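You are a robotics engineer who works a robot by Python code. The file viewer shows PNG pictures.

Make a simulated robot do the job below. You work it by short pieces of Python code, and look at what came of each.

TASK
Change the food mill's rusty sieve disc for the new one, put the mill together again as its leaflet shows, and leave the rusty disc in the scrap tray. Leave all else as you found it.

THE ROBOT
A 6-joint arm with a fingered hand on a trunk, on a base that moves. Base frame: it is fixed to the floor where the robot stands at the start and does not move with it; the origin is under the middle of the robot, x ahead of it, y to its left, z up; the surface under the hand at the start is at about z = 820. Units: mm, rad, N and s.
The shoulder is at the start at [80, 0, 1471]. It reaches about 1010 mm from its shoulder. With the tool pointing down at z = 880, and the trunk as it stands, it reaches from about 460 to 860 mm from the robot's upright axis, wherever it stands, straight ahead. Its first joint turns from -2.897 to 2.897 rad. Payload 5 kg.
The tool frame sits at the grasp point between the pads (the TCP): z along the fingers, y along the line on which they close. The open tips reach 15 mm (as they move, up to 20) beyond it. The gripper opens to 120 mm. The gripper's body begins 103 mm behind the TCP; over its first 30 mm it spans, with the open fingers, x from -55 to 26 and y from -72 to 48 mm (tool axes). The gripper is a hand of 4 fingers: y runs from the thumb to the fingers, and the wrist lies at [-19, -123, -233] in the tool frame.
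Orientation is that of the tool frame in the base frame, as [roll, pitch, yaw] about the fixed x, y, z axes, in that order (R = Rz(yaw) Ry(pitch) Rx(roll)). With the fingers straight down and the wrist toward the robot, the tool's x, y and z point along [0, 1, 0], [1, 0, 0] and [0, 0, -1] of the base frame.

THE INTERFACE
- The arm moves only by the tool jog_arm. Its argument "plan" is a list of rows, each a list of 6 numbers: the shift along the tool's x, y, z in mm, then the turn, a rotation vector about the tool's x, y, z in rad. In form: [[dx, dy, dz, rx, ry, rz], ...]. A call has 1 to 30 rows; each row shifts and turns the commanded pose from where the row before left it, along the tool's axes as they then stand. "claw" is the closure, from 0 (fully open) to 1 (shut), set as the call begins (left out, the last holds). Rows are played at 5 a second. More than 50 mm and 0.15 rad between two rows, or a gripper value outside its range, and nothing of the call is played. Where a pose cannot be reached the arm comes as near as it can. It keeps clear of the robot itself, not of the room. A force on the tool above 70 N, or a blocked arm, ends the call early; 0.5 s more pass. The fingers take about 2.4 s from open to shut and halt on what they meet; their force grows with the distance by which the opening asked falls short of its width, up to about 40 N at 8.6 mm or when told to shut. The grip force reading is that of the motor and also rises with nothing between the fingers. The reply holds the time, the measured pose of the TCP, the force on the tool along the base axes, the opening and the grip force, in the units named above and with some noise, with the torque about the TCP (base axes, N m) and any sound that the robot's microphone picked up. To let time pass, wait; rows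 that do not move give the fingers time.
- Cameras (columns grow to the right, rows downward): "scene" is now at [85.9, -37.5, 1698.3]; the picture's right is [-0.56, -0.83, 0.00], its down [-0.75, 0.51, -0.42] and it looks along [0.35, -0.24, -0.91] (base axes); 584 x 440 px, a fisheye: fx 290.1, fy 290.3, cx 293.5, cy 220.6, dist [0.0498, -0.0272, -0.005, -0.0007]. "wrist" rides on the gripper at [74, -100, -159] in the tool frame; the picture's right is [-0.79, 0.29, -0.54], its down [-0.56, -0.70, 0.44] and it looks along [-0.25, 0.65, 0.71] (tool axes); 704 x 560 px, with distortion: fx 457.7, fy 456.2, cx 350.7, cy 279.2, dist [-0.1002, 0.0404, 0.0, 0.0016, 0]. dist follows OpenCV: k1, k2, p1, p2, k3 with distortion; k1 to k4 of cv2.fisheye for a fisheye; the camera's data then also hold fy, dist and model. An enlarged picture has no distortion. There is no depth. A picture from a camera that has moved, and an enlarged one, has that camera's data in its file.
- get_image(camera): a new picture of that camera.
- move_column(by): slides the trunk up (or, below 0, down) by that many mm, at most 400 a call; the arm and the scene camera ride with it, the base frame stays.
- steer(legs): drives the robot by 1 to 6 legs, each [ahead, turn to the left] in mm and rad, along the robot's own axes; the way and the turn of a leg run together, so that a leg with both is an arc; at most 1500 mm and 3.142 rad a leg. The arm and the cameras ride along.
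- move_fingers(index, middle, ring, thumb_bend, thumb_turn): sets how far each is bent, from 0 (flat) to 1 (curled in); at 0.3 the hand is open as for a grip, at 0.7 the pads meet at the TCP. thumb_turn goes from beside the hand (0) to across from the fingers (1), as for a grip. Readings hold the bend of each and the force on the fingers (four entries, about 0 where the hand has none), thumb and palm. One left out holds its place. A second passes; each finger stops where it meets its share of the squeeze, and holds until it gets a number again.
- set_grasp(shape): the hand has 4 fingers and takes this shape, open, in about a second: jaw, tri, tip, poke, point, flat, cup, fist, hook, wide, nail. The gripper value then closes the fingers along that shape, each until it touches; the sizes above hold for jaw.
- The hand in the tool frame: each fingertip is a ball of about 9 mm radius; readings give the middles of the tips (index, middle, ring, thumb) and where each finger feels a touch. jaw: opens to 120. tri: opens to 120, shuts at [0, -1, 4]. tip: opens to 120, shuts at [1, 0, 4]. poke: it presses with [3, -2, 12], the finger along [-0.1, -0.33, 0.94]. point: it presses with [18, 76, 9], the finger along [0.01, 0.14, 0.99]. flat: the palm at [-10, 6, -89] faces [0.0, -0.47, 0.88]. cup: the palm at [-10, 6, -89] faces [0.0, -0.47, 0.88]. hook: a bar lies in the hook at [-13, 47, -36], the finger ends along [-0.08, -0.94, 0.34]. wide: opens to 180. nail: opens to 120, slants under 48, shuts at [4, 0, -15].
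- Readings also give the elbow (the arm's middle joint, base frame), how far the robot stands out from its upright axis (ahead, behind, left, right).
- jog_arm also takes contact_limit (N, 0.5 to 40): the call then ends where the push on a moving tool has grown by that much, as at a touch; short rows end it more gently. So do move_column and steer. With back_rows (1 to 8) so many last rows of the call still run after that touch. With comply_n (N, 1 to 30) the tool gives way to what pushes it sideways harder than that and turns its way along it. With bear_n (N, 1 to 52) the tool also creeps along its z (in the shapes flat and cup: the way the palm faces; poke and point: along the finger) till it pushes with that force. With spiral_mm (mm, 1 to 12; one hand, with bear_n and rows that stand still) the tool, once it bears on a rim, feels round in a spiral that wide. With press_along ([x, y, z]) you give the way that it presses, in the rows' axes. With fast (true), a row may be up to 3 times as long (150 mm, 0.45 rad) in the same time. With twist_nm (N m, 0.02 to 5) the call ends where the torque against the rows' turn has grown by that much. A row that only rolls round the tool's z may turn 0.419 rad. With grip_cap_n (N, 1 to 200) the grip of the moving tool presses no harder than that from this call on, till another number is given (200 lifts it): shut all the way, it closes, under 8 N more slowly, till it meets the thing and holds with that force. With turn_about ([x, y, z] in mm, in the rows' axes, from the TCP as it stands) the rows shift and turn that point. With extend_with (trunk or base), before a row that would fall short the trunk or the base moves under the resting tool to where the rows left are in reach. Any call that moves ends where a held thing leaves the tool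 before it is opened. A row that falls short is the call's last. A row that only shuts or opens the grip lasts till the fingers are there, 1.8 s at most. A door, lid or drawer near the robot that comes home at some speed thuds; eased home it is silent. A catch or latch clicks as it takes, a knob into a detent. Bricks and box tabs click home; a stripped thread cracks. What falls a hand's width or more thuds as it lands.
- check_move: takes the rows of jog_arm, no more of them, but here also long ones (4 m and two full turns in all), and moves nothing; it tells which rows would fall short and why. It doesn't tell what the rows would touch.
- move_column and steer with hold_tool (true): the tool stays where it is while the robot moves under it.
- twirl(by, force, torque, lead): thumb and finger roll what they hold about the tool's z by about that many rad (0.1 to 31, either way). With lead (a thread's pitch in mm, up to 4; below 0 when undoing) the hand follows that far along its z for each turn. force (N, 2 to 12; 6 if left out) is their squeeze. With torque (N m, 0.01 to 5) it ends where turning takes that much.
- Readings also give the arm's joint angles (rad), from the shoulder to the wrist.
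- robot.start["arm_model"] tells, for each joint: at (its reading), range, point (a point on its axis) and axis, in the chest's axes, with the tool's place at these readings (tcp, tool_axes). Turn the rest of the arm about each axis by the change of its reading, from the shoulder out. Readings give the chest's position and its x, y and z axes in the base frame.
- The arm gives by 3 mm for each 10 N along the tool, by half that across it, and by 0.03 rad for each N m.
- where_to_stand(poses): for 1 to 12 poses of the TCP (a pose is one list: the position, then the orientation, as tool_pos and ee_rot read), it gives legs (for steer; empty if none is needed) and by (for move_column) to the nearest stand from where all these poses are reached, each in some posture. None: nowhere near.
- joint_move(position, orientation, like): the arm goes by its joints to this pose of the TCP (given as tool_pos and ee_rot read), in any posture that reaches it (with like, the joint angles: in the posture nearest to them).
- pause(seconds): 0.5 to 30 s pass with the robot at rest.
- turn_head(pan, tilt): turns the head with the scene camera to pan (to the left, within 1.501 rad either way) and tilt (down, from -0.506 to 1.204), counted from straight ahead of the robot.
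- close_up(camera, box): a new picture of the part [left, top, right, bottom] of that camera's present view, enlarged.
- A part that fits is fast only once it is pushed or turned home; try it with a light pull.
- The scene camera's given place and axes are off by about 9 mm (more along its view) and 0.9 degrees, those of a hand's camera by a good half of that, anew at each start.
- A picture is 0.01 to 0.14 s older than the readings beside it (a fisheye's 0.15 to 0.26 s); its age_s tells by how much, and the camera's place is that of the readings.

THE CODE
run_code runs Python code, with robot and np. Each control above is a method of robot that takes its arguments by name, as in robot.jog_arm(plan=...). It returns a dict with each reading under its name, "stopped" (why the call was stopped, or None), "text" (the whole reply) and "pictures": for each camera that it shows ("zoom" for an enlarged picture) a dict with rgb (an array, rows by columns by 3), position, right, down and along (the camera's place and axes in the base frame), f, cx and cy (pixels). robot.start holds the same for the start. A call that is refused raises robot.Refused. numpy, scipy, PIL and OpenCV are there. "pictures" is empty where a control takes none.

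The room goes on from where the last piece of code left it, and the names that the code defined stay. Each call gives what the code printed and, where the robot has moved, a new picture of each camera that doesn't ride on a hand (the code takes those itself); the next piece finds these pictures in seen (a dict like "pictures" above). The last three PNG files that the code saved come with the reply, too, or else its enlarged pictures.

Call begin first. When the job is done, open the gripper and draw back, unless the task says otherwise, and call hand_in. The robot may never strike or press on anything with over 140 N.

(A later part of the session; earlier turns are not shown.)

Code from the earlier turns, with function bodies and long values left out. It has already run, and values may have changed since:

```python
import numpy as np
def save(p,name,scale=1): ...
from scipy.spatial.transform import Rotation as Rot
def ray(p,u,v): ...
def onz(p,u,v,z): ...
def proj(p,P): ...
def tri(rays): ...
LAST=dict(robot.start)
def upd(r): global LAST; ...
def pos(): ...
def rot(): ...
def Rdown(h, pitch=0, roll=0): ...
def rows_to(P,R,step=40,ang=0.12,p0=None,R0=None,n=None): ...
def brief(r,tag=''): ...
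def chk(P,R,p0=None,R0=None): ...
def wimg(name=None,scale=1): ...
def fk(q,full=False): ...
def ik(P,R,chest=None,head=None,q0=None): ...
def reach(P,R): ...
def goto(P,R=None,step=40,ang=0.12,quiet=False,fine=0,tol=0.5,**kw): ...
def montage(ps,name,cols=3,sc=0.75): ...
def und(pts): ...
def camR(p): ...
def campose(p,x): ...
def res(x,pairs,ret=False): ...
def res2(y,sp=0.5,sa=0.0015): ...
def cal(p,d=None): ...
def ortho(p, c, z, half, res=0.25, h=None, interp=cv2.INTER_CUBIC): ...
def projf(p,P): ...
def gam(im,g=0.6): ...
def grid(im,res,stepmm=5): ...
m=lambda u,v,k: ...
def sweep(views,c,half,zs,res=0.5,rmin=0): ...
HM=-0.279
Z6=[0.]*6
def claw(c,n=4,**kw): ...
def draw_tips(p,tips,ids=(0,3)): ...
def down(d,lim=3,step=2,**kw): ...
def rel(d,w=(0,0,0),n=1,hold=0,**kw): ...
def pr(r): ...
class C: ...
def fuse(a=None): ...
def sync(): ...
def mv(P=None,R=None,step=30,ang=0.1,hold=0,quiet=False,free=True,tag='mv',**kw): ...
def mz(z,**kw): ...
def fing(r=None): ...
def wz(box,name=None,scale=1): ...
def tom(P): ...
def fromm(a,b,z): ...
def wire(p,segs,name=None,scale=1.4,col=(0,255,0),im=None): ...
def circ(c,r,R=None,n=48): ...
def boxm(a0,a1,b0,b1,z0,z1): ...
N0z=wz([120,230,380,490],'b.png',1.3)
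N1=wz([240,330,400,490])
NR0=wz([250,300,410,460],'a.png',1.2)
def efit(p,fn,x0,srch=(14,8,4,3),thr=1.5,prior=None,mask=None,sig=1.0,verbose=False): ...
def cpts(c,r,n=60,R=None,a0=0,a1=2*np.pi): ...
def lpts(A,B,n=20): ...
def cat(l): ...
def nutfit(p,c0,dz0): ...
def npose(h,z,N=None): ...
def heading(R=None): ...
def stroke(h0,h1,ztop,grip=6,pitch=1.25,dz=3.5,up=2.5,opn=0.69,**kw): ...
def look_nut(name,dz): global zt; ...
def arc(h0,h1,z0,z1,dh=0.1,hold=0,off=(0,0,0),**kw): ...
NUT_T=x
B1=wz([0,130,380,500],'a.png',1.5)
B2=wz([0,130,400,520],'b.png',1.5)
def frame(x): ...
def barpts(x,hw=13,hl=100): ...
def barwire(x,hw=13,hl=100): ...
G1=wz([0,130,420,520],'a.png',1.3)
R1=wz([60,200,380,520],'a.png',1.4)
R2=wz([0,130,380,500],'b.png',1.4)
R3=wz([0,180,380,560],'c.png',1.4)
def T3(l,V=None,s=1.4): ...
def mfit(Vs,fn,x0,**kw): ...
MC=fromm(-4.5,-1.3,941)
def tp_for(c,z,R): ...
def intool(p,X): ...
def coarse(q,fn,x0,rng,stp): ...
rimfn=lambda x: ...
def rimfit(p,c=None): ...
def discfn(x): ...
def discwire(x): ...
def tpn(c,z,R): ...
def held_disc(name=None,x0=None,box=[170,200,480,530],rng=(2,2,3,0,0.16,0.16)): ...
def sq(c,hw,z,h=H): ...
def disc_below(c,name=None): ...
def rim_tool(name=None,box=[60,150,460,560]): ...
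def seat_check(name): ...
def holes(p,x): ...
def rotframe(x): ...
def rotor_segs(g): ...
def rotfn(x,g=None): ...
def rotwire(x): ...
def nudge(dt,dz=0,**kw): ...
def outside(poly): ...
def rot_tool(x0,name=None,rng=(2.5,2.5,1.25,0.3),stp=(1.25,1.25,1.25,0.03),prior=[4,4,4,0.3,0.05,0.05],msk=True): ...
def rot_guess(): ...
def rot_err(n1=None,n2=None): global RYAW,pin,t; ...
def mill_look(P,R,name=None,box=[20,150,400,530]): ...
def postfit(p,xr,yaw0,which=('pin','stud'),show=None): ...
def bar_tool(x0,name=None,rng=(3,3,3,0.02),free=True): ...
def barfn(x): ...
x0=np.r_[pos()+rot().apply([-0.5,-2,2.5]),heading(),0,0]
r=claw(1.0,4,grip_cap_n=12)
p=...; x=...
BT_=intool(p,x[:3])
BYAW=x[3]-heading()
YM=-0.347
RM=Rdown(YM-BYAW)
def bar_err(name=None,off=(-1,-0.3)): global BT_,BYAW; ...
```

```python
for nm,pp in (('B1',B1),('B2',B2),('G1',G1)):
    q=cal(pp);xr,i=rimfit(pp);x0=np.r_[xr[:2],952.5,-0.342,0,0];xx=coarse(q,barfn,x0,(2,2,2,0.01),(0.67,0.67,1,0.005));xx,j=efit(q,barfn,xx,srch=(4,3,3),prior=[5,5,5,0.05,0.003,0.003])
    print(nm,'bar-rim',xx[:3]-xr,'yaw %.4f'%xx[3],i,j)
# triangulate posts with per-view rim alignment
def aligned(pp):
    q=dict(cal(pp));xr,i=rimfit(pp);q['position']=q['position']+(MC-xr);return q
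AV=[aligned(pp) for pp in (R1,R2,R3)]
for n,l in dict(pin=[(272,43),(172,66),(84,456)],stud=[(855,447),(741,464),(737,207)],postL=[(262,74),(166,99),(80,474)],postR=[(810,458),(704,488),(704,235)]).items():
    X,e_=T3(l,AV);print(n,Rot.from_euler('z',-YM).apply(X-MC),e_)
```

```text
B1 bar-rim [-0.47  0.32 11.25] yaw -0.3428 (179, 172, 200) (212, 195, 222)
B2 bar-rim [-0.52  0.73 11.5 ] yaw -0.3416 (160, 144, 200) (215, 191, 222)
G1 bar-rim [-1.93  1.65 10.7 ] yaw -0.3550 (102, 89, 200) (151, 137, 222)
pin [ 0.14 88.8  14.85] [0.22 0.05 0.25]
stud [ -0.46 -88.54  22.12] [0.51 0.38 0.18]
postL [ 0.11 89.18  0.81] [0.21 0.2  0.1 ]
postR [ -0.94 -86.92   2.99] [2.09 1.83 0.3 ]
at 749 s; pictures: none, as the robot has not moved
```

```python
YM=-0.349;OFF=(-0.9,0.0)
def bar_move(e,ey,dz=0,g=0.7,**kw):
    R=Rot.from_euler('z',ey*g)*C.R
    return mv(C.p+[e[0]*g,e[1]*g,dz],R,quiet=True,free=False,hold=1,**kw)
e,ey=bar_err(off=OFF)
for k in range(6):
    if np.linalg.norm(e[:2])<1.0 and abs(ey)<0.009: break
    bar_move(e,ey);e,ey=bar_err(off=OFF)
r=mz(C.p[2]-(e[2]-34),step=1,contact_limit=2.5,free=False);fing()
e,ey=bar_err('a.png',off=OFF)
```

```text
bar [ -7.53  -0.64 985.71] [-19.15   1.     0.9 ] (130, 113, 222) tool [-0.16 -0.6   1.59] rel yaw 1.12
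   rim [ -3.91  -3.17 941.11] (145, 132, 200) target-bar (world) [ 1.89 -3.43] bar top above rim 44.6 yaw err -0.85 deg
bar [ -5.69  -1.83 986.2 ] [-19.49   1.13   0.82] (130, 115, 222) tool [-0.63 -0.59  3.6 ] rel yaw 1.18
   rim [ -4.57  -2.12 940.92] (142, 132, 200) target-bar (world) [ 0.1  -0.58] bar top above rim 45.3 yaw err -0.51 deg
mv t 752.2 pos [470.4, -163.2, 979.3] rot [3.139, 0.004, 1.21] F [0.2, 0.0, -0.2] M [0.03, 0.03, -0.03] w 19.1 ff 12.7 stopped None
   tips [12.1, 17.8, 5.5] [-11.8, 18.5, 4.8] [0.3, -21.3, 5.0] ff [6.8, 4.9, 0.1, 0.0, 11.6, 0.0] touch [[11.1, 12.1, 5.5], [-11.7, 12.7, 4.7], None, [0.9, -13.8, 4.1]] w 19.1 12.7 
bar [ -4.34  -2.43 975.4 ] [-19.6    0.99   0.72] (130, 114, 222) tool [-0.2  -0.18  3.9 ] rel yaw 1.07
   rim [ -3.74  -2.32 940.37] (140, 129, 200) target-bar (world) [-0.29 -0.06] bar top above rim 35.0 yaw err -0.39 deg
at 752 s; pictures: scene, a.png
```

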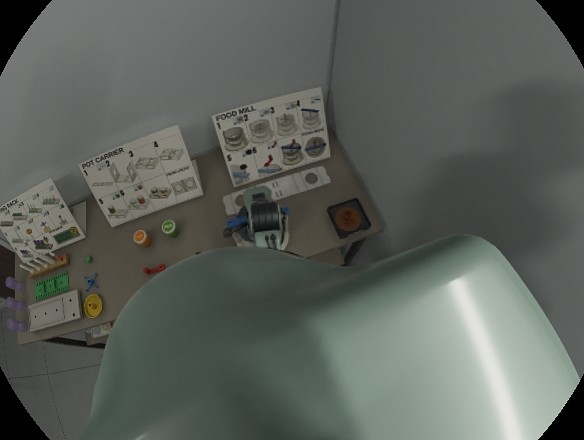

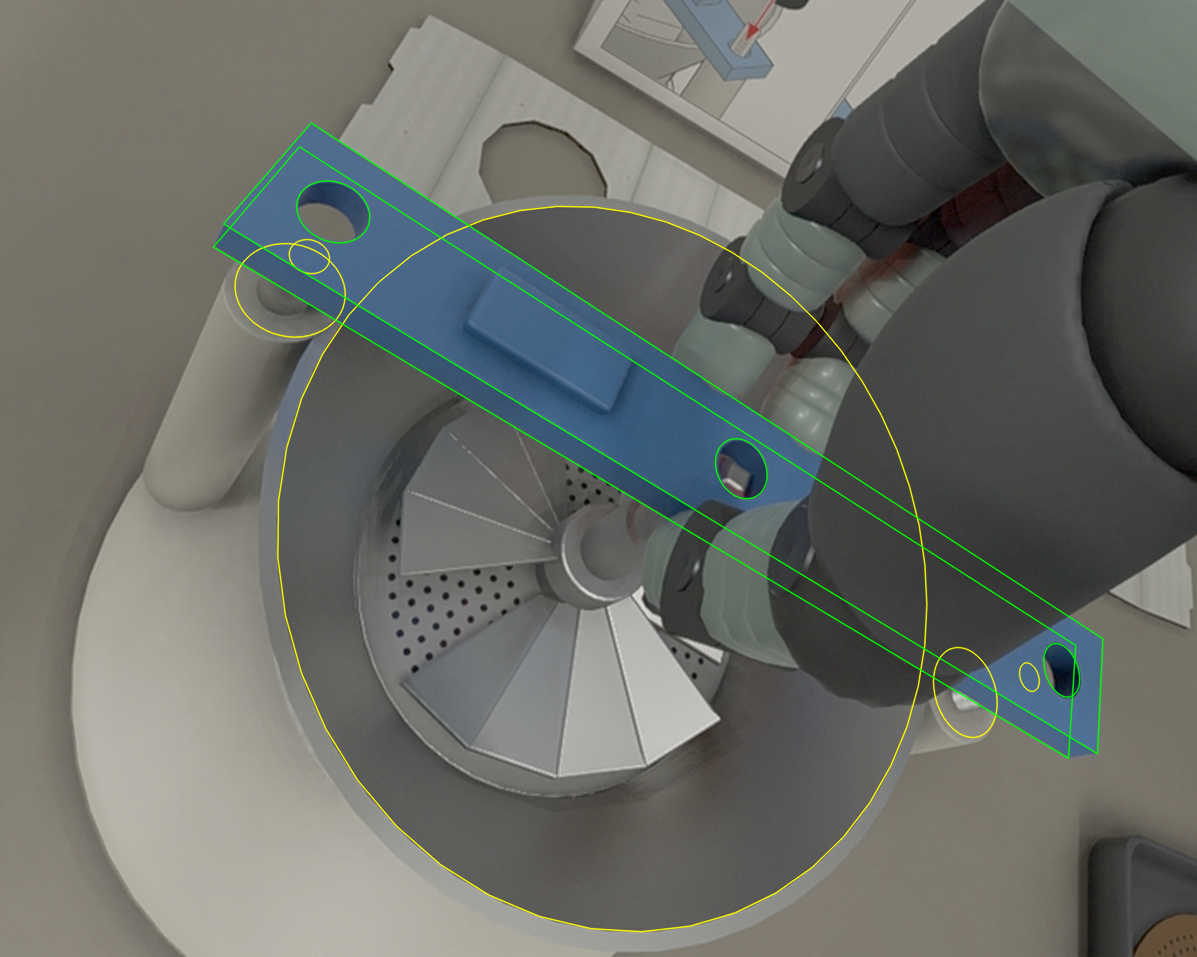

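```python
OFF=(-0.7,0.2)
bar_move(e,ey,g=1.0)
for tgt in (27,20,9):
    e,ey=bar_err(off=OFF)
    r=mz(C.p[2]-(e[2]-tgt),step=1,contact_limit=3,free=False)
    if r['stopped']: break
r=upd(robot.pause(seconds=0.5));print(r['mean force'],r['moment']);fing()
e,ey=bar_err('a.png',off=OFF)
```

```text
bar [ -5.9   -2.9  977.12] [-20.03   1.12   0.74] (130, 115, 222) tool [-0.05 -2.2   2.08] rel yaw 1.10
   rim [ -5.12  -1.66 941.42] (142, 132, 200) target-bar (world) [0.39 1.18] bar top above rim 35.7 yaw err 0.03 deg
mv t 754.9 pos [469.9, -163.8, 969.0] rot [3.139, 0.005, 1.202] F [-0.3, 0.3, -1.0] M [0.01, -0.04, -0.03] w 19.1 ff 11.8 stopped None
bar [ -5.66  -3.75 966.12] [-20.17   0.96   0.76] (128, 108, 222) tool [-0.9  -1.12  2.88] rel yaw 0.96
   rim [ -4.66  -2.7  940.11] (140, 133, 200) target-bar (world) [0.54 0.94] bar top above rim 26.0 yaw err 0.18 deg
mv t 756.6 pos [471.6, -162.8, 963.2] rot [3.139, 0.005, 1.202] F [0.2, 0.2, -0.1] M [0.01, 0.01, -0.02] w 19.0 ff 11.7 stopped None
bar [ -3.68  -3.06 960.6 ] [-20.1    1.68   0.61] (128, 105, 222) tool [-1.58 -0.44  2.6 ] rel yaw 1.03
   rim [ -4.27  -2.64 941.66] (141, 130, 200) target-bar (world) [-1.15  0.77] bar top above rim 18.9 yaw err 0.11 deg
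mv t 758.2 pos [470.2, -164.6, 961.4] rot [3.139, 0.003, 1.202] F [0.2, 1.2, 0.0] M [-0.02, -0.04, 0.02] w 19.1 ff 12.3 stopped stopped in row 5: the force on the tool changed by as much as was asked; the commanded pose now lies on the row's line, as far along as the tool got
[0.62, 1.71, 0.36] [0.06, -0.01, 0.03]
   tips [12.1, 17.8, 5.5] [-10.7, 18.4, 5.1] [1.4, -22.4, 3.7] ff [7.0, 5.2, 0.0, 0.1, 12.1, 0.1] touch [[12.3, 12.2, 4.9], [-11.3, 11.9, 5.1], None, [0.3, -14.2, 4.3]] w 19.1 12.4 
bar [ -6.03  -3.09 958.71] [-21.43   1.64   0.25] (121, 106, 222) tool [ 0.4  -2.04  2.68] rel yaw -0.30
   rim [ -5.01  -2.62 940.61] (138, 129, 200) target-bar (world) [0.41 0.37] bar top above rim 18.1 yaw err 1.43 deg
at 759 s; pictures: scene, a.png
```

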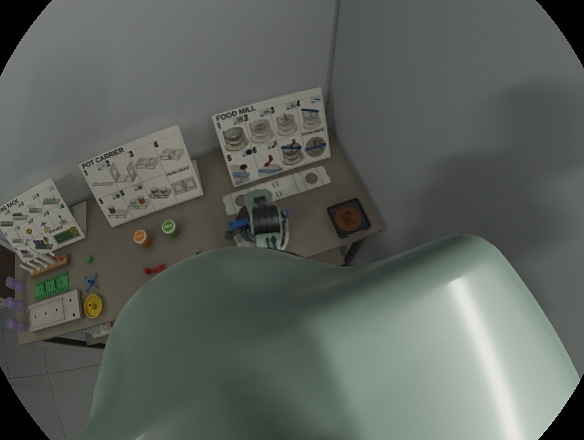

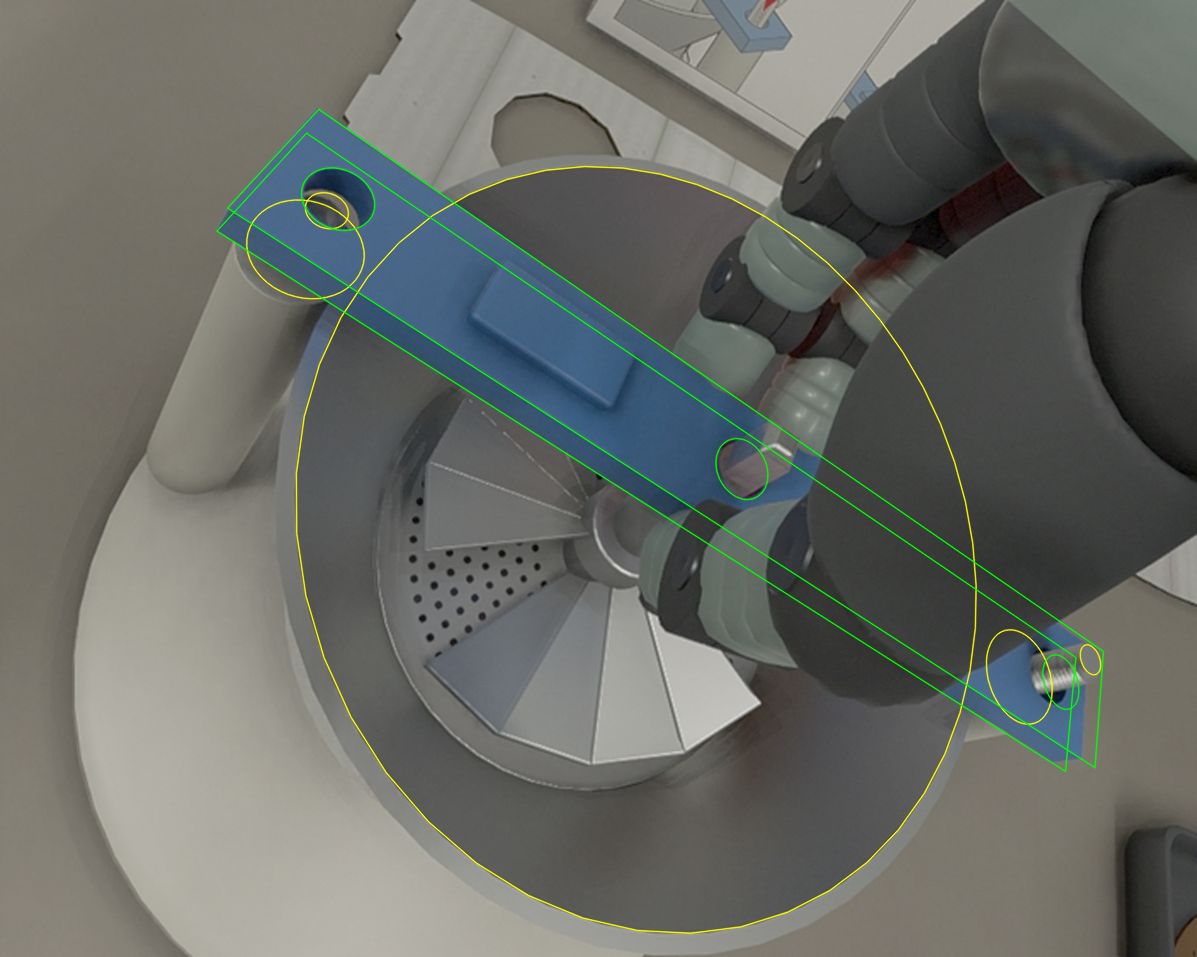

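```python
pl=wz([130,220,250,340],'a.png',1.2)
p=wz([90,190,540,540]);q=cal(p)
x0=np.r_[pos()+rot().apply([0,-1.5,2.7]),-0.355,0.06,0]
x=coarse(q,barfn,x0,(2,2,2,0.02,0.04),(1,1,1,0.01,0.01));x,i=efit(q,barfn,x,srch=(5,3,3),prior=[5,5,5,0.05,0.05,0.02]);print(tom(x[:3]),np.degrees(x[3:]),i)
pr_=wz([60,170,520,560]);xr,i=rimfit(pr_);print(x[:3]-xr)
c,R=frame(x);Rm=Rot.from_euler('z',YM)
print('left hole bottom - rim',Rm.inv().apply(c+R.apply([0,88,-8])-xr),'right',Rm.inv().apply(c+R.apply([0,-88,-8])-xr))
wire(q,barwire(x),'b.png',1.5)
```

```text
[ -5.55  -3.36 957.65] [-20.36   3.55   0.86] (173, 144, 222)
[-0.72 -0.57 17.04]
left hole bottom - rim [ 0.   87.54 14.51] right [ -1.2  -88.11   3.61]
at 759 s; pictures: a.png, b.png
```

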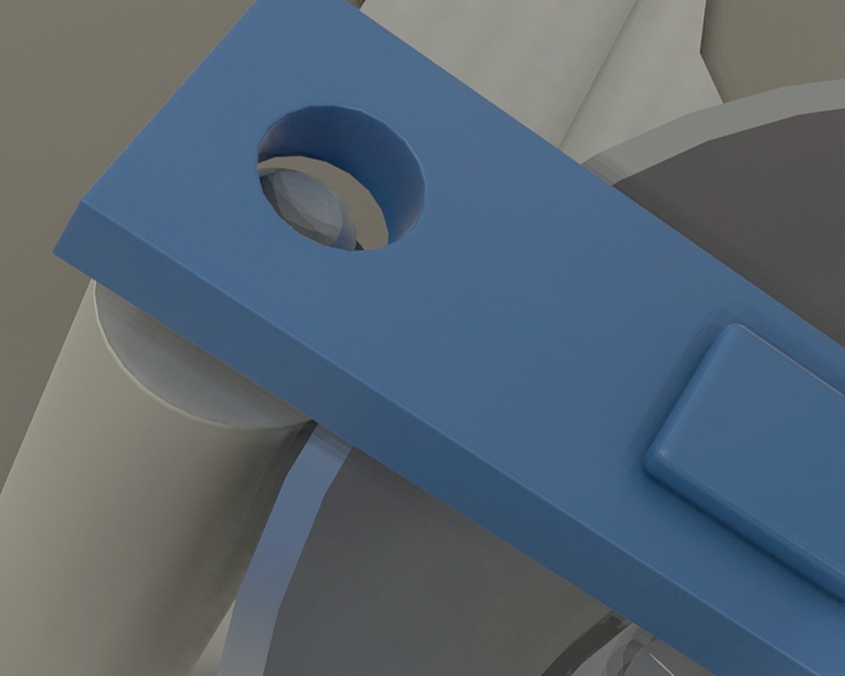

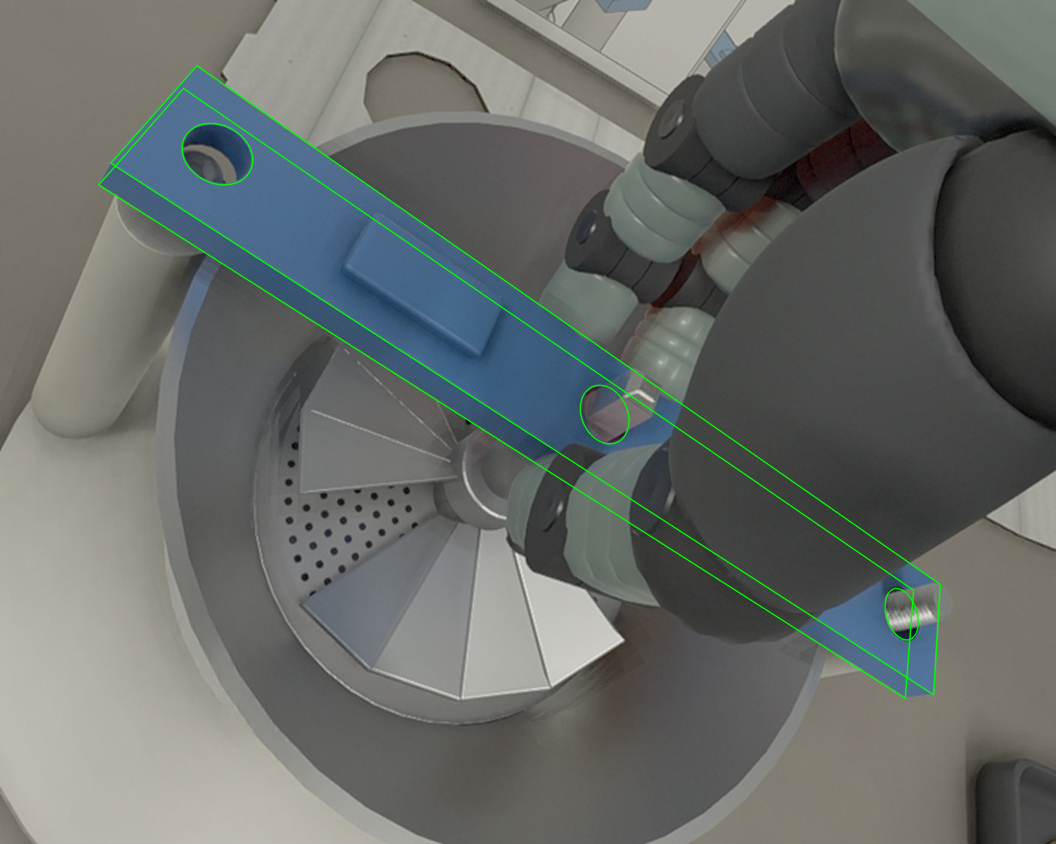

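```python
Rm=Rot.from_euler('z',YM)
Rn=Rot.from_rotvec(Rm.apply([-0.025,0,0]))*Rot.from_euler('z',0.004)*C.R
r=mv(C.p+Rm.apply([-0.2,1.5,0]),Rn,free=False,hold=2,contact_limit=4);print(r.get('mean force'))
pl=wz([130,220,250,340],'a.png',1.0)
r=mz(C.p[2]-9,step=1,contact_limit=3,free=False)
r=upd(robot.pause(seconds=0.5));print(r['mean force'],r['moment']);fing()
def bar_state(name=None,tilt=0.03):
    p=wz([90,190,540,540]);q=cal(p)
    x0=np.r_[pos()+rot().apply([0,-1.5,2.7]),-0.352,tilt,0]
    x=coarse(q,barfn,x0,(2,2,2,0.02,0.04),(1,1,1,0.01,0.01));x,i=efit(q,barfn,x,srch=(5,3,3),prior=[5,5,5,0.05,0.05,0.02]);print(tom(x[:3]),np.degrees(x[3:]),i)
    pr_=wz([60,170,520,560]);xr,i=rimfit(pr_);print('bar-rim',x[:3]-xr,'rim',tom(xr))
    c,R=frame(x);print('left hole bottom - rim',Rm.inv().apply(c+R.apply([0,88,-8])-xr),'right',Rm.inv().apply(c+R.apply([0,-88,-8])-xr))
    if name: wire(q,barwire(x),name,1.5)
    return x
x=bar_state('b.png')
```

```text
mv t 759.4 pos [470.5, -163.5, 960.9] rot [3.135, 0.028, 1.201] F [0.0, -0.2, 0.2] M [-0.02, 0.0, 0.02] w 19.0 ff 12.3 stopped None
[0.16, 0.44, -0.33]
mv t 762.0 pos [471.4, -162.9, 954.7] rot [3.138, 0.026, 1.199] F [-0.4, 0.0, 1.4] M [-0.01, 0.01, 0.02] w 19.0 ff 11.9 stopped stopped in row 9: the force on the tool changed by as much as was asked; the commanded pose now lies on the row's line, as far along as the tool got
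[-0.05, 0.12, 0.92] [0.01, 0.01, 0.01]
   tips [12.1, 17.8, 5.5] [-11.0, 18.0, 4.5] [1.4, -22.4, 3.7] ff [6.1, 5.9, 0.0, 0.0, 12.1, 0.1] touch [[12.4, 11.0, 5.0], [-11.5, 12.1, 4.9], None, [0.7, -14.7, 4.1]] w 18.3 11.8 
[ -5.63  -1.97 953.63] [-19.95  -0.03  -0.03] (178, 151, 222)
bar-rim [-0.2   0.55 10.85] rim [ -5.28  -2.45 942.79]
left hole bottom - rim [-0.45 88.45  2.8 ] right [ -0.3  -87.55   2.89]
at 762 s; pictures: scene, a.png, b.png
```

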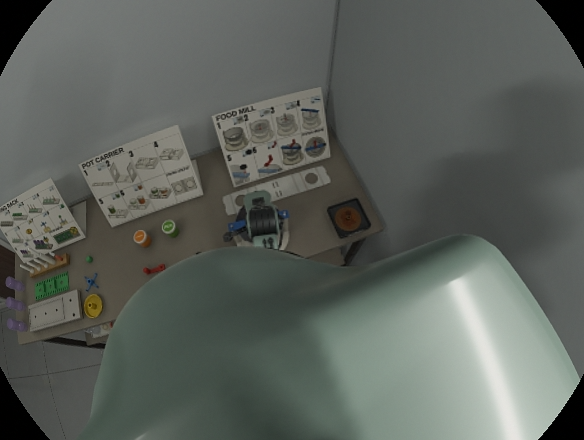

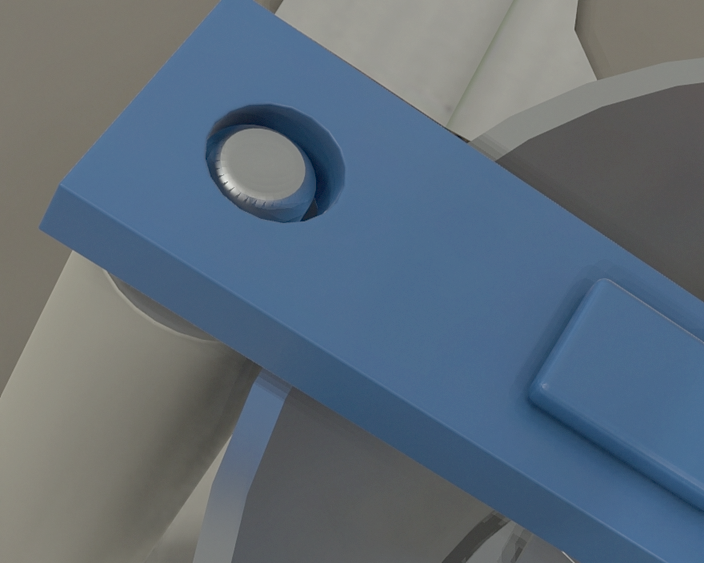

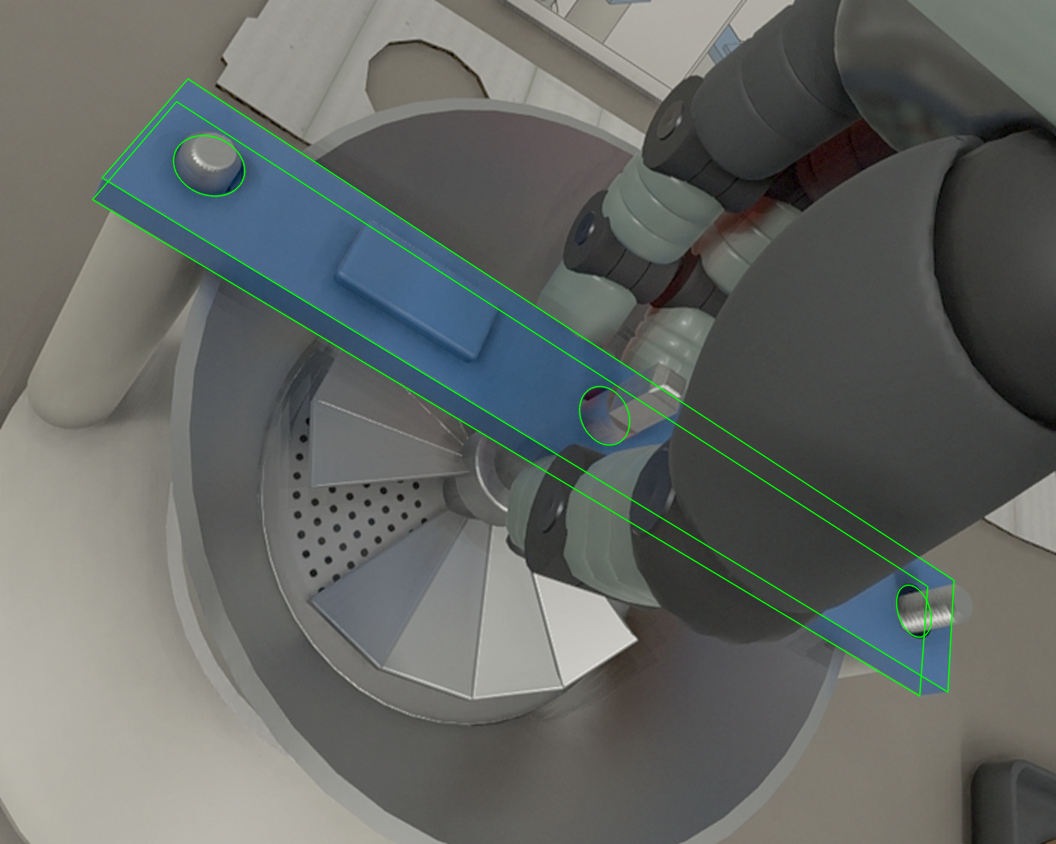

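```python
r=claw(0.62,6);fing()
mz(1005,step=8,contact_limit=4)
mv(fromm(-35,-85,1020),Rdown(HM),hold=1)
B3=wz([0,130,380,500],'a.png',1.5)
def seated_bar(pp):
    q=cal(pp);xr,i=rimfit(pp);x0=np.r_[xr[:2],xr[2]+11.3,-0.349,0,0];xx=coarse(q,barfn,x0,(2,2,2,0.02),(0.67,0.67,1,0.005));xx,j=efit(q,barfn,xx,srch=(4,3,3),prior=[5,5,5,0.05,0.02,0.01])
    print('rim',tom(xr),'bar-rim',xx[:3]-xr,np.degrees(xx[3:]),i,j);return xx,xr
xb,xr=seated_bar(B3);xb0,xr0=seated_bar(B1)
upd(robot.set_grasp(shape='nail'));claw(0.68,5);fing()
PN=np.array([3.2,-1.0,0])
RN=Rdown(HM)
mv(tpn(NUT_T,1020,RN),RN,step=30)
mz(880,step=25)
mz(845,step=8,contact_limit=3,hold=1)
def nut_tool(c0,name=None,rng=(4,4,3),R=None,tilt=False):
    p=wz([250,270,430,450]);q=cal(p)
    def f(x):
        Rr=Rot.from_rotvec([x[3],x[4],0]) if len(x)>3 else Rot.identity()
        return cat([cpts(x[:3],14,80,Rr),cpts(x[:3],4.1,30,Rr)])
    x=coarse(q,f,np.r_[c0[:3],0,0] if tilt else c0[:3],rng,(0.8,0.8,1.5));x,i=efit(q,f,x,srch=(8,5,3,3),prior=[5,5,4,0.1,0.1][:len(x)],thr=0.8)
    t=intool(p,x[:3]);print('nut',tom(x[:3]),np.degrees(x[3:]),i,'tool',t)
    if name:
        Rr=Rot.from_rotvec([x[3],x[4],0]) if len(x)>3 else Rot.identity()
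        wire(q,[circ(x[:3],14,Rr),circ(x[:3],4.1,Rr),circ(x[:3]+Rr.apply([0,0,-10]),14,Rr)],name,1.2)
    return x,t
x,t=nut_tool(NUT_T,'b.png')
```

```text
tips [11.4, 32.0, 5.0] [-10.7, 31.2, 4.7] [0.6, -33.1, 3.9] ff [0.0, 0.0, 0.0, 0.0, 0.0, 0.1] touch None w 43.7 0.0 
mv t 767.4 pos [472.0, -163.7, 1002.5] rot [3.134, 0.026, 1.201] F [-0.5, -0.9, -1.0] M [-0.03, 0.01, -0.02] w 43.7 ff 0.1 stopped None
mv t 768.8 pos [417.6, -235.5, 1020.2] rot [-3.142, -0.001, 1.294] F [0.0, 0.2, -0.4] M [-0.01, -0.02, -0.01] w 43.9 ff 0.1 stopped None
rim [ -4.82  -0.78 942.01] bar-rim [-1.04 -0.24 11.45] [-20.01   0.08  -0.38] (178, 173, 200) (214, 193, 222)
rim [ -3.33  -0.85 940.28] bar-rim [-0.45  0.31 11.21] [-19.63   0.01  -0.43] (179, 172, 200) (213, 195, 222)
   tips [2.7, 28.5, -15.0] [-11.9, -4.1, -55.0] [3.5, -29.2, -16.0] ff [0.0, 0.0, 0.0, 0.0, 0.0, 0.0] touch None w 38.5 0.1 
mv t 775.2 pos [527.7, 72.6, 1019.7] rot [3.141, 0.004, 1.291] F [-0.9, -0.6, -0.4] M [0.03, 0.01, -0.02] w 38.5 ff 0.0 stopped None
mv t 776.9 pos [525.8, 73.5, 879.9] rot [-3.14, 0.002, 1.293] F [-0.2, 0.0, 0.2] M [0.05, 0.01, 0.01] w 38.5 ff 0.0 stopped None
mv t 778.8 pos [527.7, 72.0, 844.0] rot [3.141, 0.002, 1.293] F [-0.1, 0.1, -0.4] M [-0.01, -0.01, 0.02] w 38.5 ff 0.0 stopped None
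nut [-11.64 241.04 830.76] [] (97, 67, 110) tool [ 1.41  2.19 13.24]
at 779 s; pictures: scene, a.png, b.png
```

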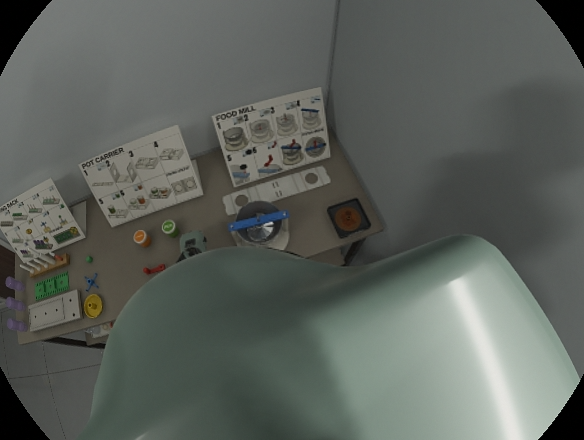

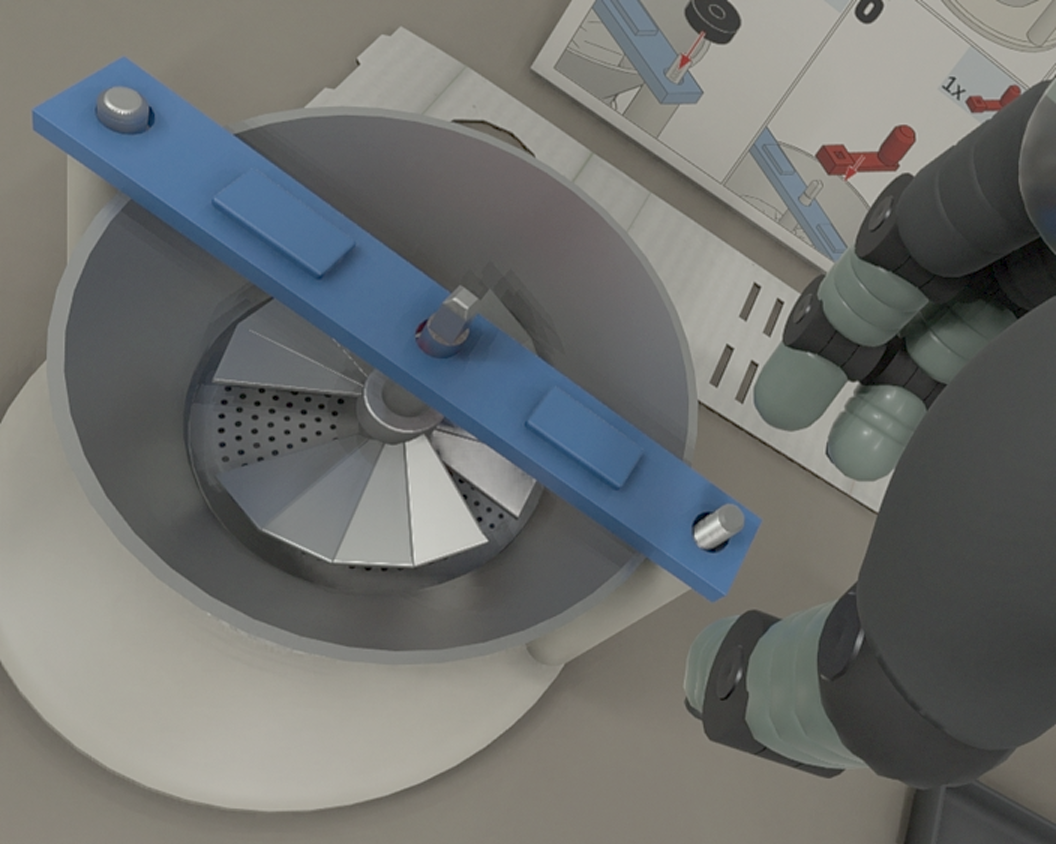

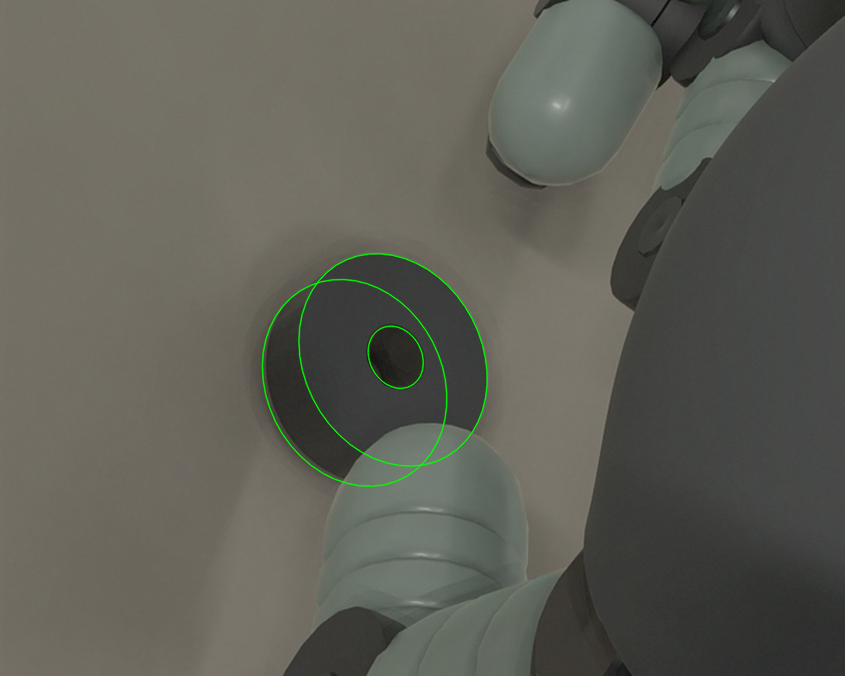

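```python
nudge((t[:2]-PN[:2])*0.8,-(t[2]+8),step=4,contact_limit=3);x,t=nut_tool(x)
for k in range(4):
    e=t[:2]-PN[:2]
    if abs(e[0])<0.8 and abs(e[1])<1.3: break
    nudge(e*0.6);x,t=nut_tool(x)
r=mz(808,step=1,contact_limit=2.5,free=False);fing();x,t=nut_tool(x)
r=upd(robot.jog_arm(plan=[Z6]*6,claw=1.0,grip_cap_n=6,bear_n=3));brief(r);fing();print(r.get('mean force'))
x,t=nut_tool(x,'a.png',tilt=True)
C.p[2]=pos()[2]
r=mz(C.p[2]+12,step=4,free=False,hold=3);fing()
x,t=nut_tool(pos()+rot().apply(t),'b.png',tilt=True)
```

```text
nut [-11.69 241.41 830.25] [] (108, 78, 110) tool [ 3.65 -1.01 -6.86]
mv t 783.2 pos [531.4, 69.9, 814.7] rot [3.141, 0.002, 1.293] F [1.1, -0.5, 0.3] M [-0.01, 0.0, -0.01] w 38.5 ff 0.1 stopped stopped in row 12: the force on the tool changed by as much as was asked; the commanded pose now lies on the row's line, as far along as the tool got
   tips [2.9, 27.8, -15.2] [-11.9, -4.1, -55.0] [3.5, -29.2, -16.0] ff [0.9, 0.0, 0.0, 0.0, 0.0, 0.0] touch [[7.7, 23.1, -5.1], None, None, None] w 38.5 0.1 
nut [-11.88 241.16 830.87] [] (107, 78, 110) tool [  2.47  -2.17 -16.18]
 t 786.0 pos [530.6, 69.2, 814.7] rot [3.141, 0.001, 1.294] F [-0.2, -0.7, 2.7] M [0.02, -0.02, -0.01] w 22.4 ff 5.8 stopped None
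   tips [4.9, 20.4, -15.1] [-10.7, -3.3, -69.3] [2.7, -21.9, -16.1] ff [7.9, 0.1, 0.1, 0.0, 6.4, 0.0] touch [[5.2, 12.7, -12.1], None, None, [2.9, -14.1, -15.7]] w 22.4 5.8 
[-0.62, -0.17, 3.08]
nut [-11.49 241.76 830.15] [-0.29  0.26] (102, 64, 110) tool [  3.99  -1.2  -15.45]
mv t 787.2 pos [529.7, 68.7, 824.3] rot [-3.141, 0.002, 1.294] F [-0.1, -0.1, -0.2] M [0.01, 0.02, 0.04] w 22.2 ff 6.1 stopped None
   tips [4.9, 20.4, -15.1] [-10.7, -3.3, -69.3] [2.7, -21.9, -16.1] ff [5.3, 0.0, 0.0, 0.0, 5.4, 0.0] touch [[3.9, 12.9, -15.1], None, None, [2.6, -14.1, -16.3]] w 22.2 6.1 
nut [-12.2  240.45 840.16] [-0.13  0.78] (101, 66, 110) tool [  3.39  -1.2  -15.87]
at 787 s; pictures: scene, a.png, b.png
```

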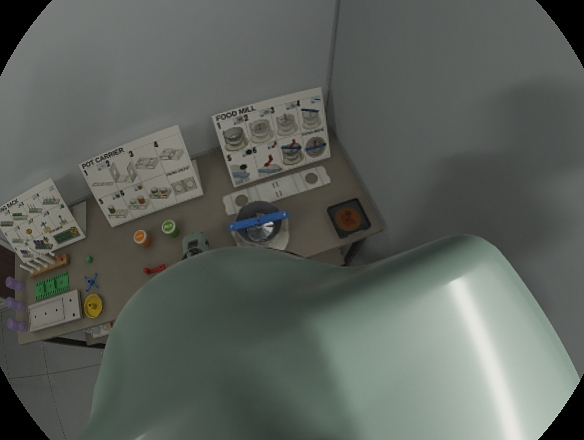

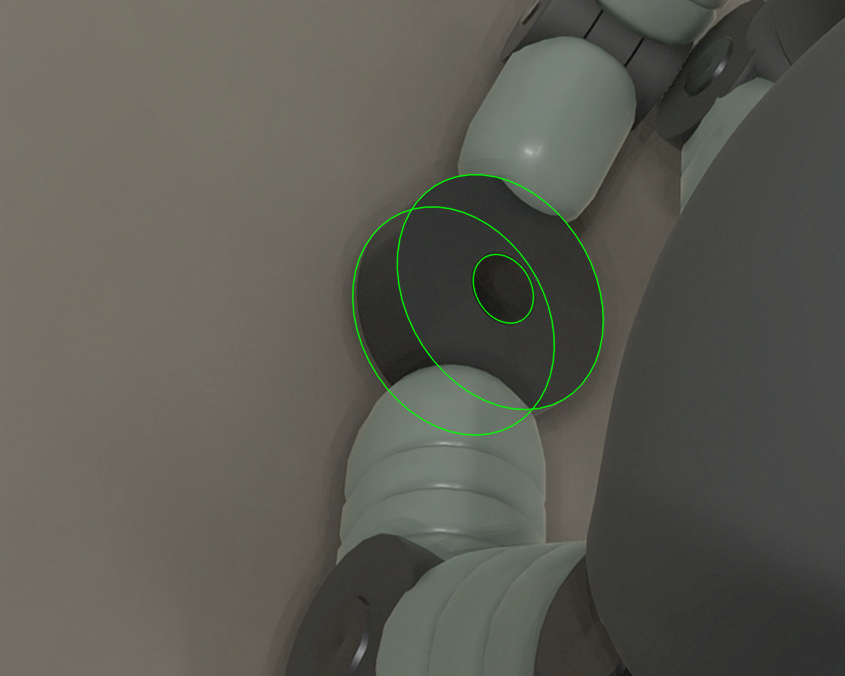

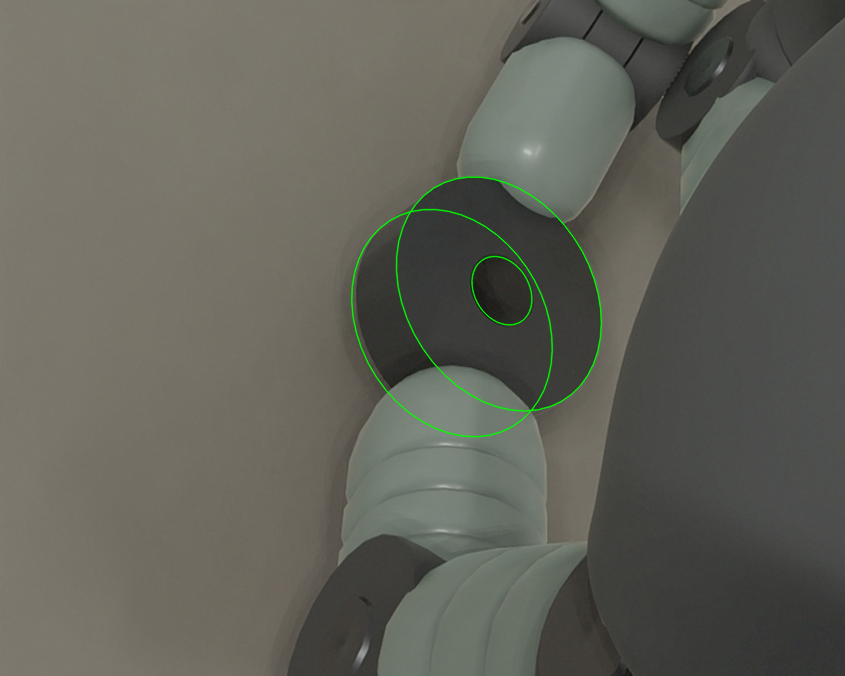

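```python
NT_=t.copy()
STUD=MC+Rm.apply([-0.46,-88.5,22.3])
RS=Rdown(YM)
mz(1005,step=15)
mv(np.r_[STUD[:2],1005]-RS.apply([NT_[0],NT_[1],0]),RS,step=18)
mz(985,step=8,hold=1);fing()
x,t=nut_tool(pos()+rot().apply(NT_),tilt=True)
ps=wz([170,260,430,520],'a.png',1.5)
q=cal(ps);wire(q,barwire(xb)+[circ(STUD,3),circ(x[:3],14)],'b.png',1.5)
```

```text
mv t 790.0 pos [528.8, 70.9, 1005.4] rot [-3.141, 0.002, 1.294] F [-0.5, 0.2, 0.7] M [0.0, 0.0, 0.0] w 22.3 ff 5.8 stopped None
mv t 794.4 pos [440.3, -248.7, 1003.0] rot [3.14, 0.001, 1.223] F [0.5, -0.2, -0.4] M [-0.01, 0.02, 0.03] w 22.5 ff 6.0 stopped None
mv t 795.4 pos [440.2, -249.9, 982.6] rot [-3.141, 0.001, 1.223] F [0.0, 0.1, -0.9] M [0.02, -0.02, -0.03] w 22.5 ff 5.7 stopped None
   tips [3.3, 18.7, -14.9] [-10.7, -3.3, -69.3] [3.5, -22.4, -17.4] ff [7.0, 0.1, 0.1, 0.1, 7.0, 0.1] touch [[3.2, 12.2, -15.2], None, None, [2.8, -13.8, -17.0]] w 22.5 5.7 
nut [ -9.58 -89.09 998.88] [-0.07 -0.18] (102, 62, 110) tool [  4.75  -0.62 -16.28]
at 795 s; pictures: scene, a.png, b.png
```

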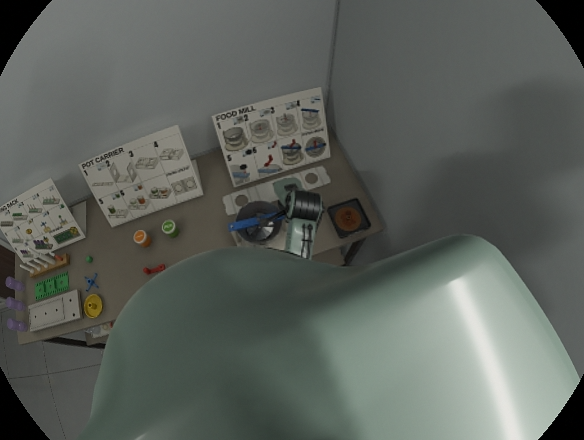

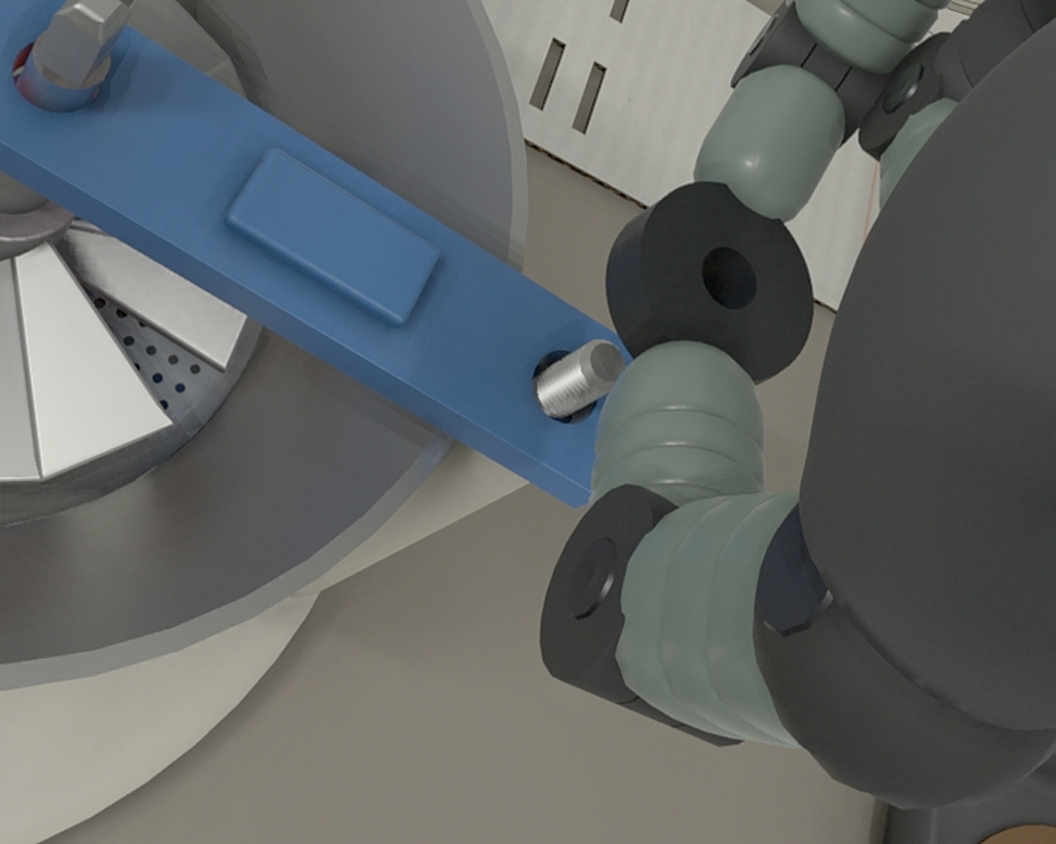

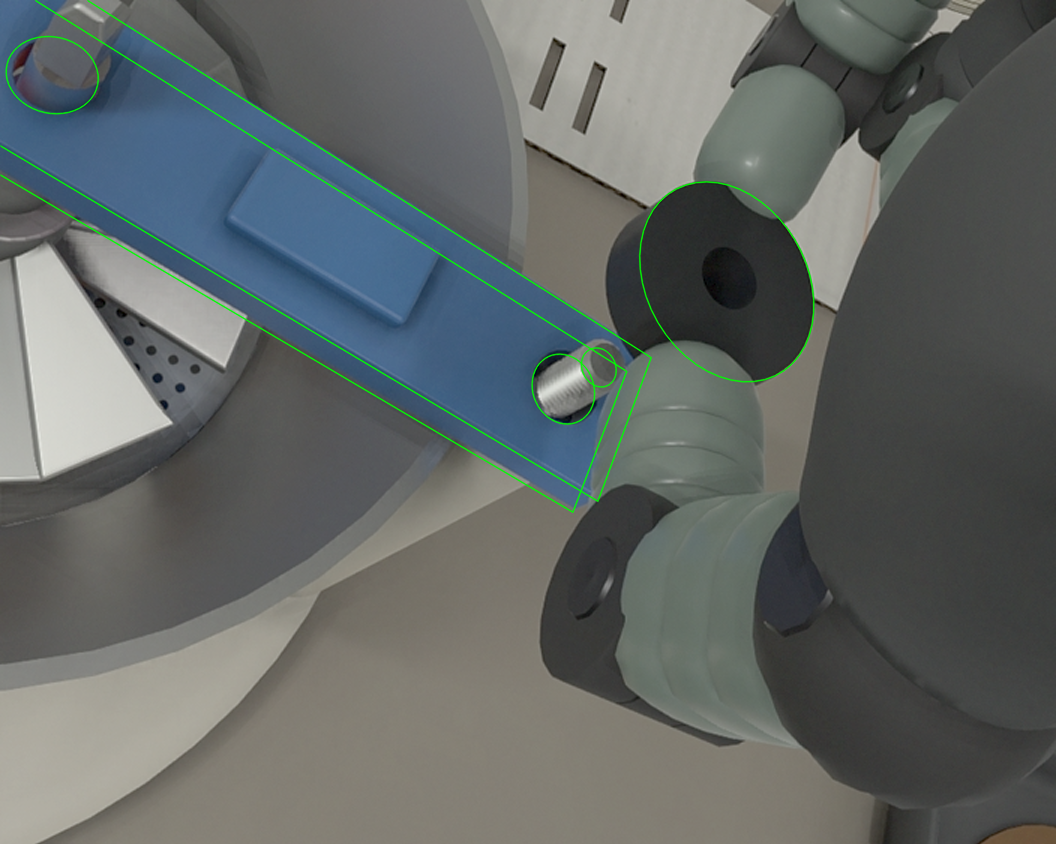

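```python
def halffn(x,padz=2.0,hole=False,b0=-12):
    c,R=frame(x)
    l=[lpts([13,b0,0],[13,-66,0],22),lpts([-13,b0,0],[-13,-84,0],28),lpts([-13,b0,-8],[-13,-84,-8],28),lpts([-7,-31,padz],[-7,-59,padz],12),lpts([7,-31,padz],[7,-59,padz],12),lpts([-6,-60,padz],[6,-60,padz],16),lpts([-6,-30,padz],[6,-30,padz],16)]
    if hole: l.append(cpts([0,-88,0],5.5,30))
    P,T=cat(l);return R.apply(P)+c,R.apply(T)
def halffit(p,x0,hole=False,rng=(2.4,2.4,2)):
    q=cal(p);f=lambda x:halffn(x,hole=hole)
    x=coarse(q,f,x0[:4],rng,(0.6,0.6,1));x,i=efit(q,f,x,srch=(5,3,3),prior=[5,5,3,0.02],thr=0.8);return x,i
xh,i=halffit(ps,xb,hole=False);xh2,i2=halffit(ps,xb,hole=True);print(tom(xh[:3]),xh[3],i,tom(xh2[:3]),xh2[3],i2)
q=cal(ps);c,R=frame(xh)
hz=efit(q,lambda y:cpts([y[0],y[1],c[2]],5.5,40),(c+R.apply([0,-88,0]))[:2],srch=(5,3));print('hole in bar frame',R.inv().apply(np.r_[hz[0],c[2]]-c),hz[1])
for hh in (11.5,12.2,13):
    st=onz(q,(604+.5)/1.5-.5,(362+.5)/1.5-.5,c[2]+hh);print(hh,'stud in bar frame',R.inv().apply(st-c))
# base of the stud: cylinder edges
def cyl_edges(q,c,r,z0,z1,n=14):
    v=np.array(q['position'])[:2]-c[:2];v/=np.linalg.norm(v);s=np.array([-v[1],v[0]])
    return cat([lpts(np.r_[c[:2]+k*r*s,z0],np.r_[c[:2]+k*r*s,z1],n) for k in(1,-1)])
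f=lambda y:cat([cpts([y[0],y[1],c[2]+y[2]],3,24),cyl_edges(q,y,y[3],c[2]+2,c[2]+10)])
y,i=efit(q,f,np.r_[onz(q,402.5,241.2,c[2]+12.2)[:2],12.2,3.9],srch=(4,3),prior=[2,2,0.3,0.3],thr=0.8);print(R.inv().apply(np.r_[y[:2],c[2]+y[2]]-c),y[3],i)
wire(q,[halffn(xh,hole=True)[0][k:k+1].repeat(2,0) for k in range(0,164)]+[circ([y[0],y[1],c[2]+y[2]],3),circ([y[0],y[1],c[2]],y[3])],'a.png',1.8)
for nm,pp in (('N0z',N0z),('N1',N1),('NR0',NR0)):
    xx,i=halffit(pp,np.r_[fromm(0,0,952.3),HM]);q=cal(pp);c_,R_=frame(xx)
    y2,j=efit(q,lambda y:cpts([y[0],y[1],c_[2]+10],y[2],90),np.r_[(c_+R_.apply([0,-88,0]))[:2],14],srch=(12,8,4,3),thr=0.8)
    y3,k=efit(q,lambda y:cpts(y,14,90),np.r_[y2[:2],c_[2]+10],srch=(4,3),thr=0.8)
    print(nm,tom(c_),i,'nut in bar frame',R_.inv().apply(np.r_[y2[:2],c_[2]]-c_),'r',y2[2],j,'size-based',R_.inv().apply(y3-c_))
```

```text
[ -4.92  -1.86 952.56] -0.34876739540713375 (131, 108, 134) [ -5.12  -1.81 952.93] -0.3485402940461912 (159, 118, 164)
hole in bar frame [  0.19 -88.33   0.  ] (38, 17, 40)
11.5 stud in bar frame [  0.66 -88.17  11.5 ]
12.2 stud in bar frame [  0.26 -87.91  12.2 ]
13 stud in bar frame [ -0.2  -87.61  13.  ]
[  0.61 -88.38  12.13] 4.00196535309998 (52, 48, 52)
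N0z [ -0.56  -0.03 951.4 ] (134, 107, 134) nut in bar frame [  1.16 -88.6    0.  ] r 14.139800681349511 (86, 74, 90) size-based [ -0.22 -88.09  12.1 ]
N1 [ -0.91   0.08 951.29] (67, 51, 134) nut in bar frame [  1.06 -88.75   0.  ] r 14.18831612333636 (82, 76, 90) size-based [ -0.37 -87.77  12.57]
NR0 [ -2.59   0.09 956.23] (71, 55, 134) nut in bar frame [  0.68 -88.09   0.  ] r 13.85634867473625 (86, 78, 90) size-based [  1.76 -88.83   8.32]
at 795 s; pictures: a.png
```

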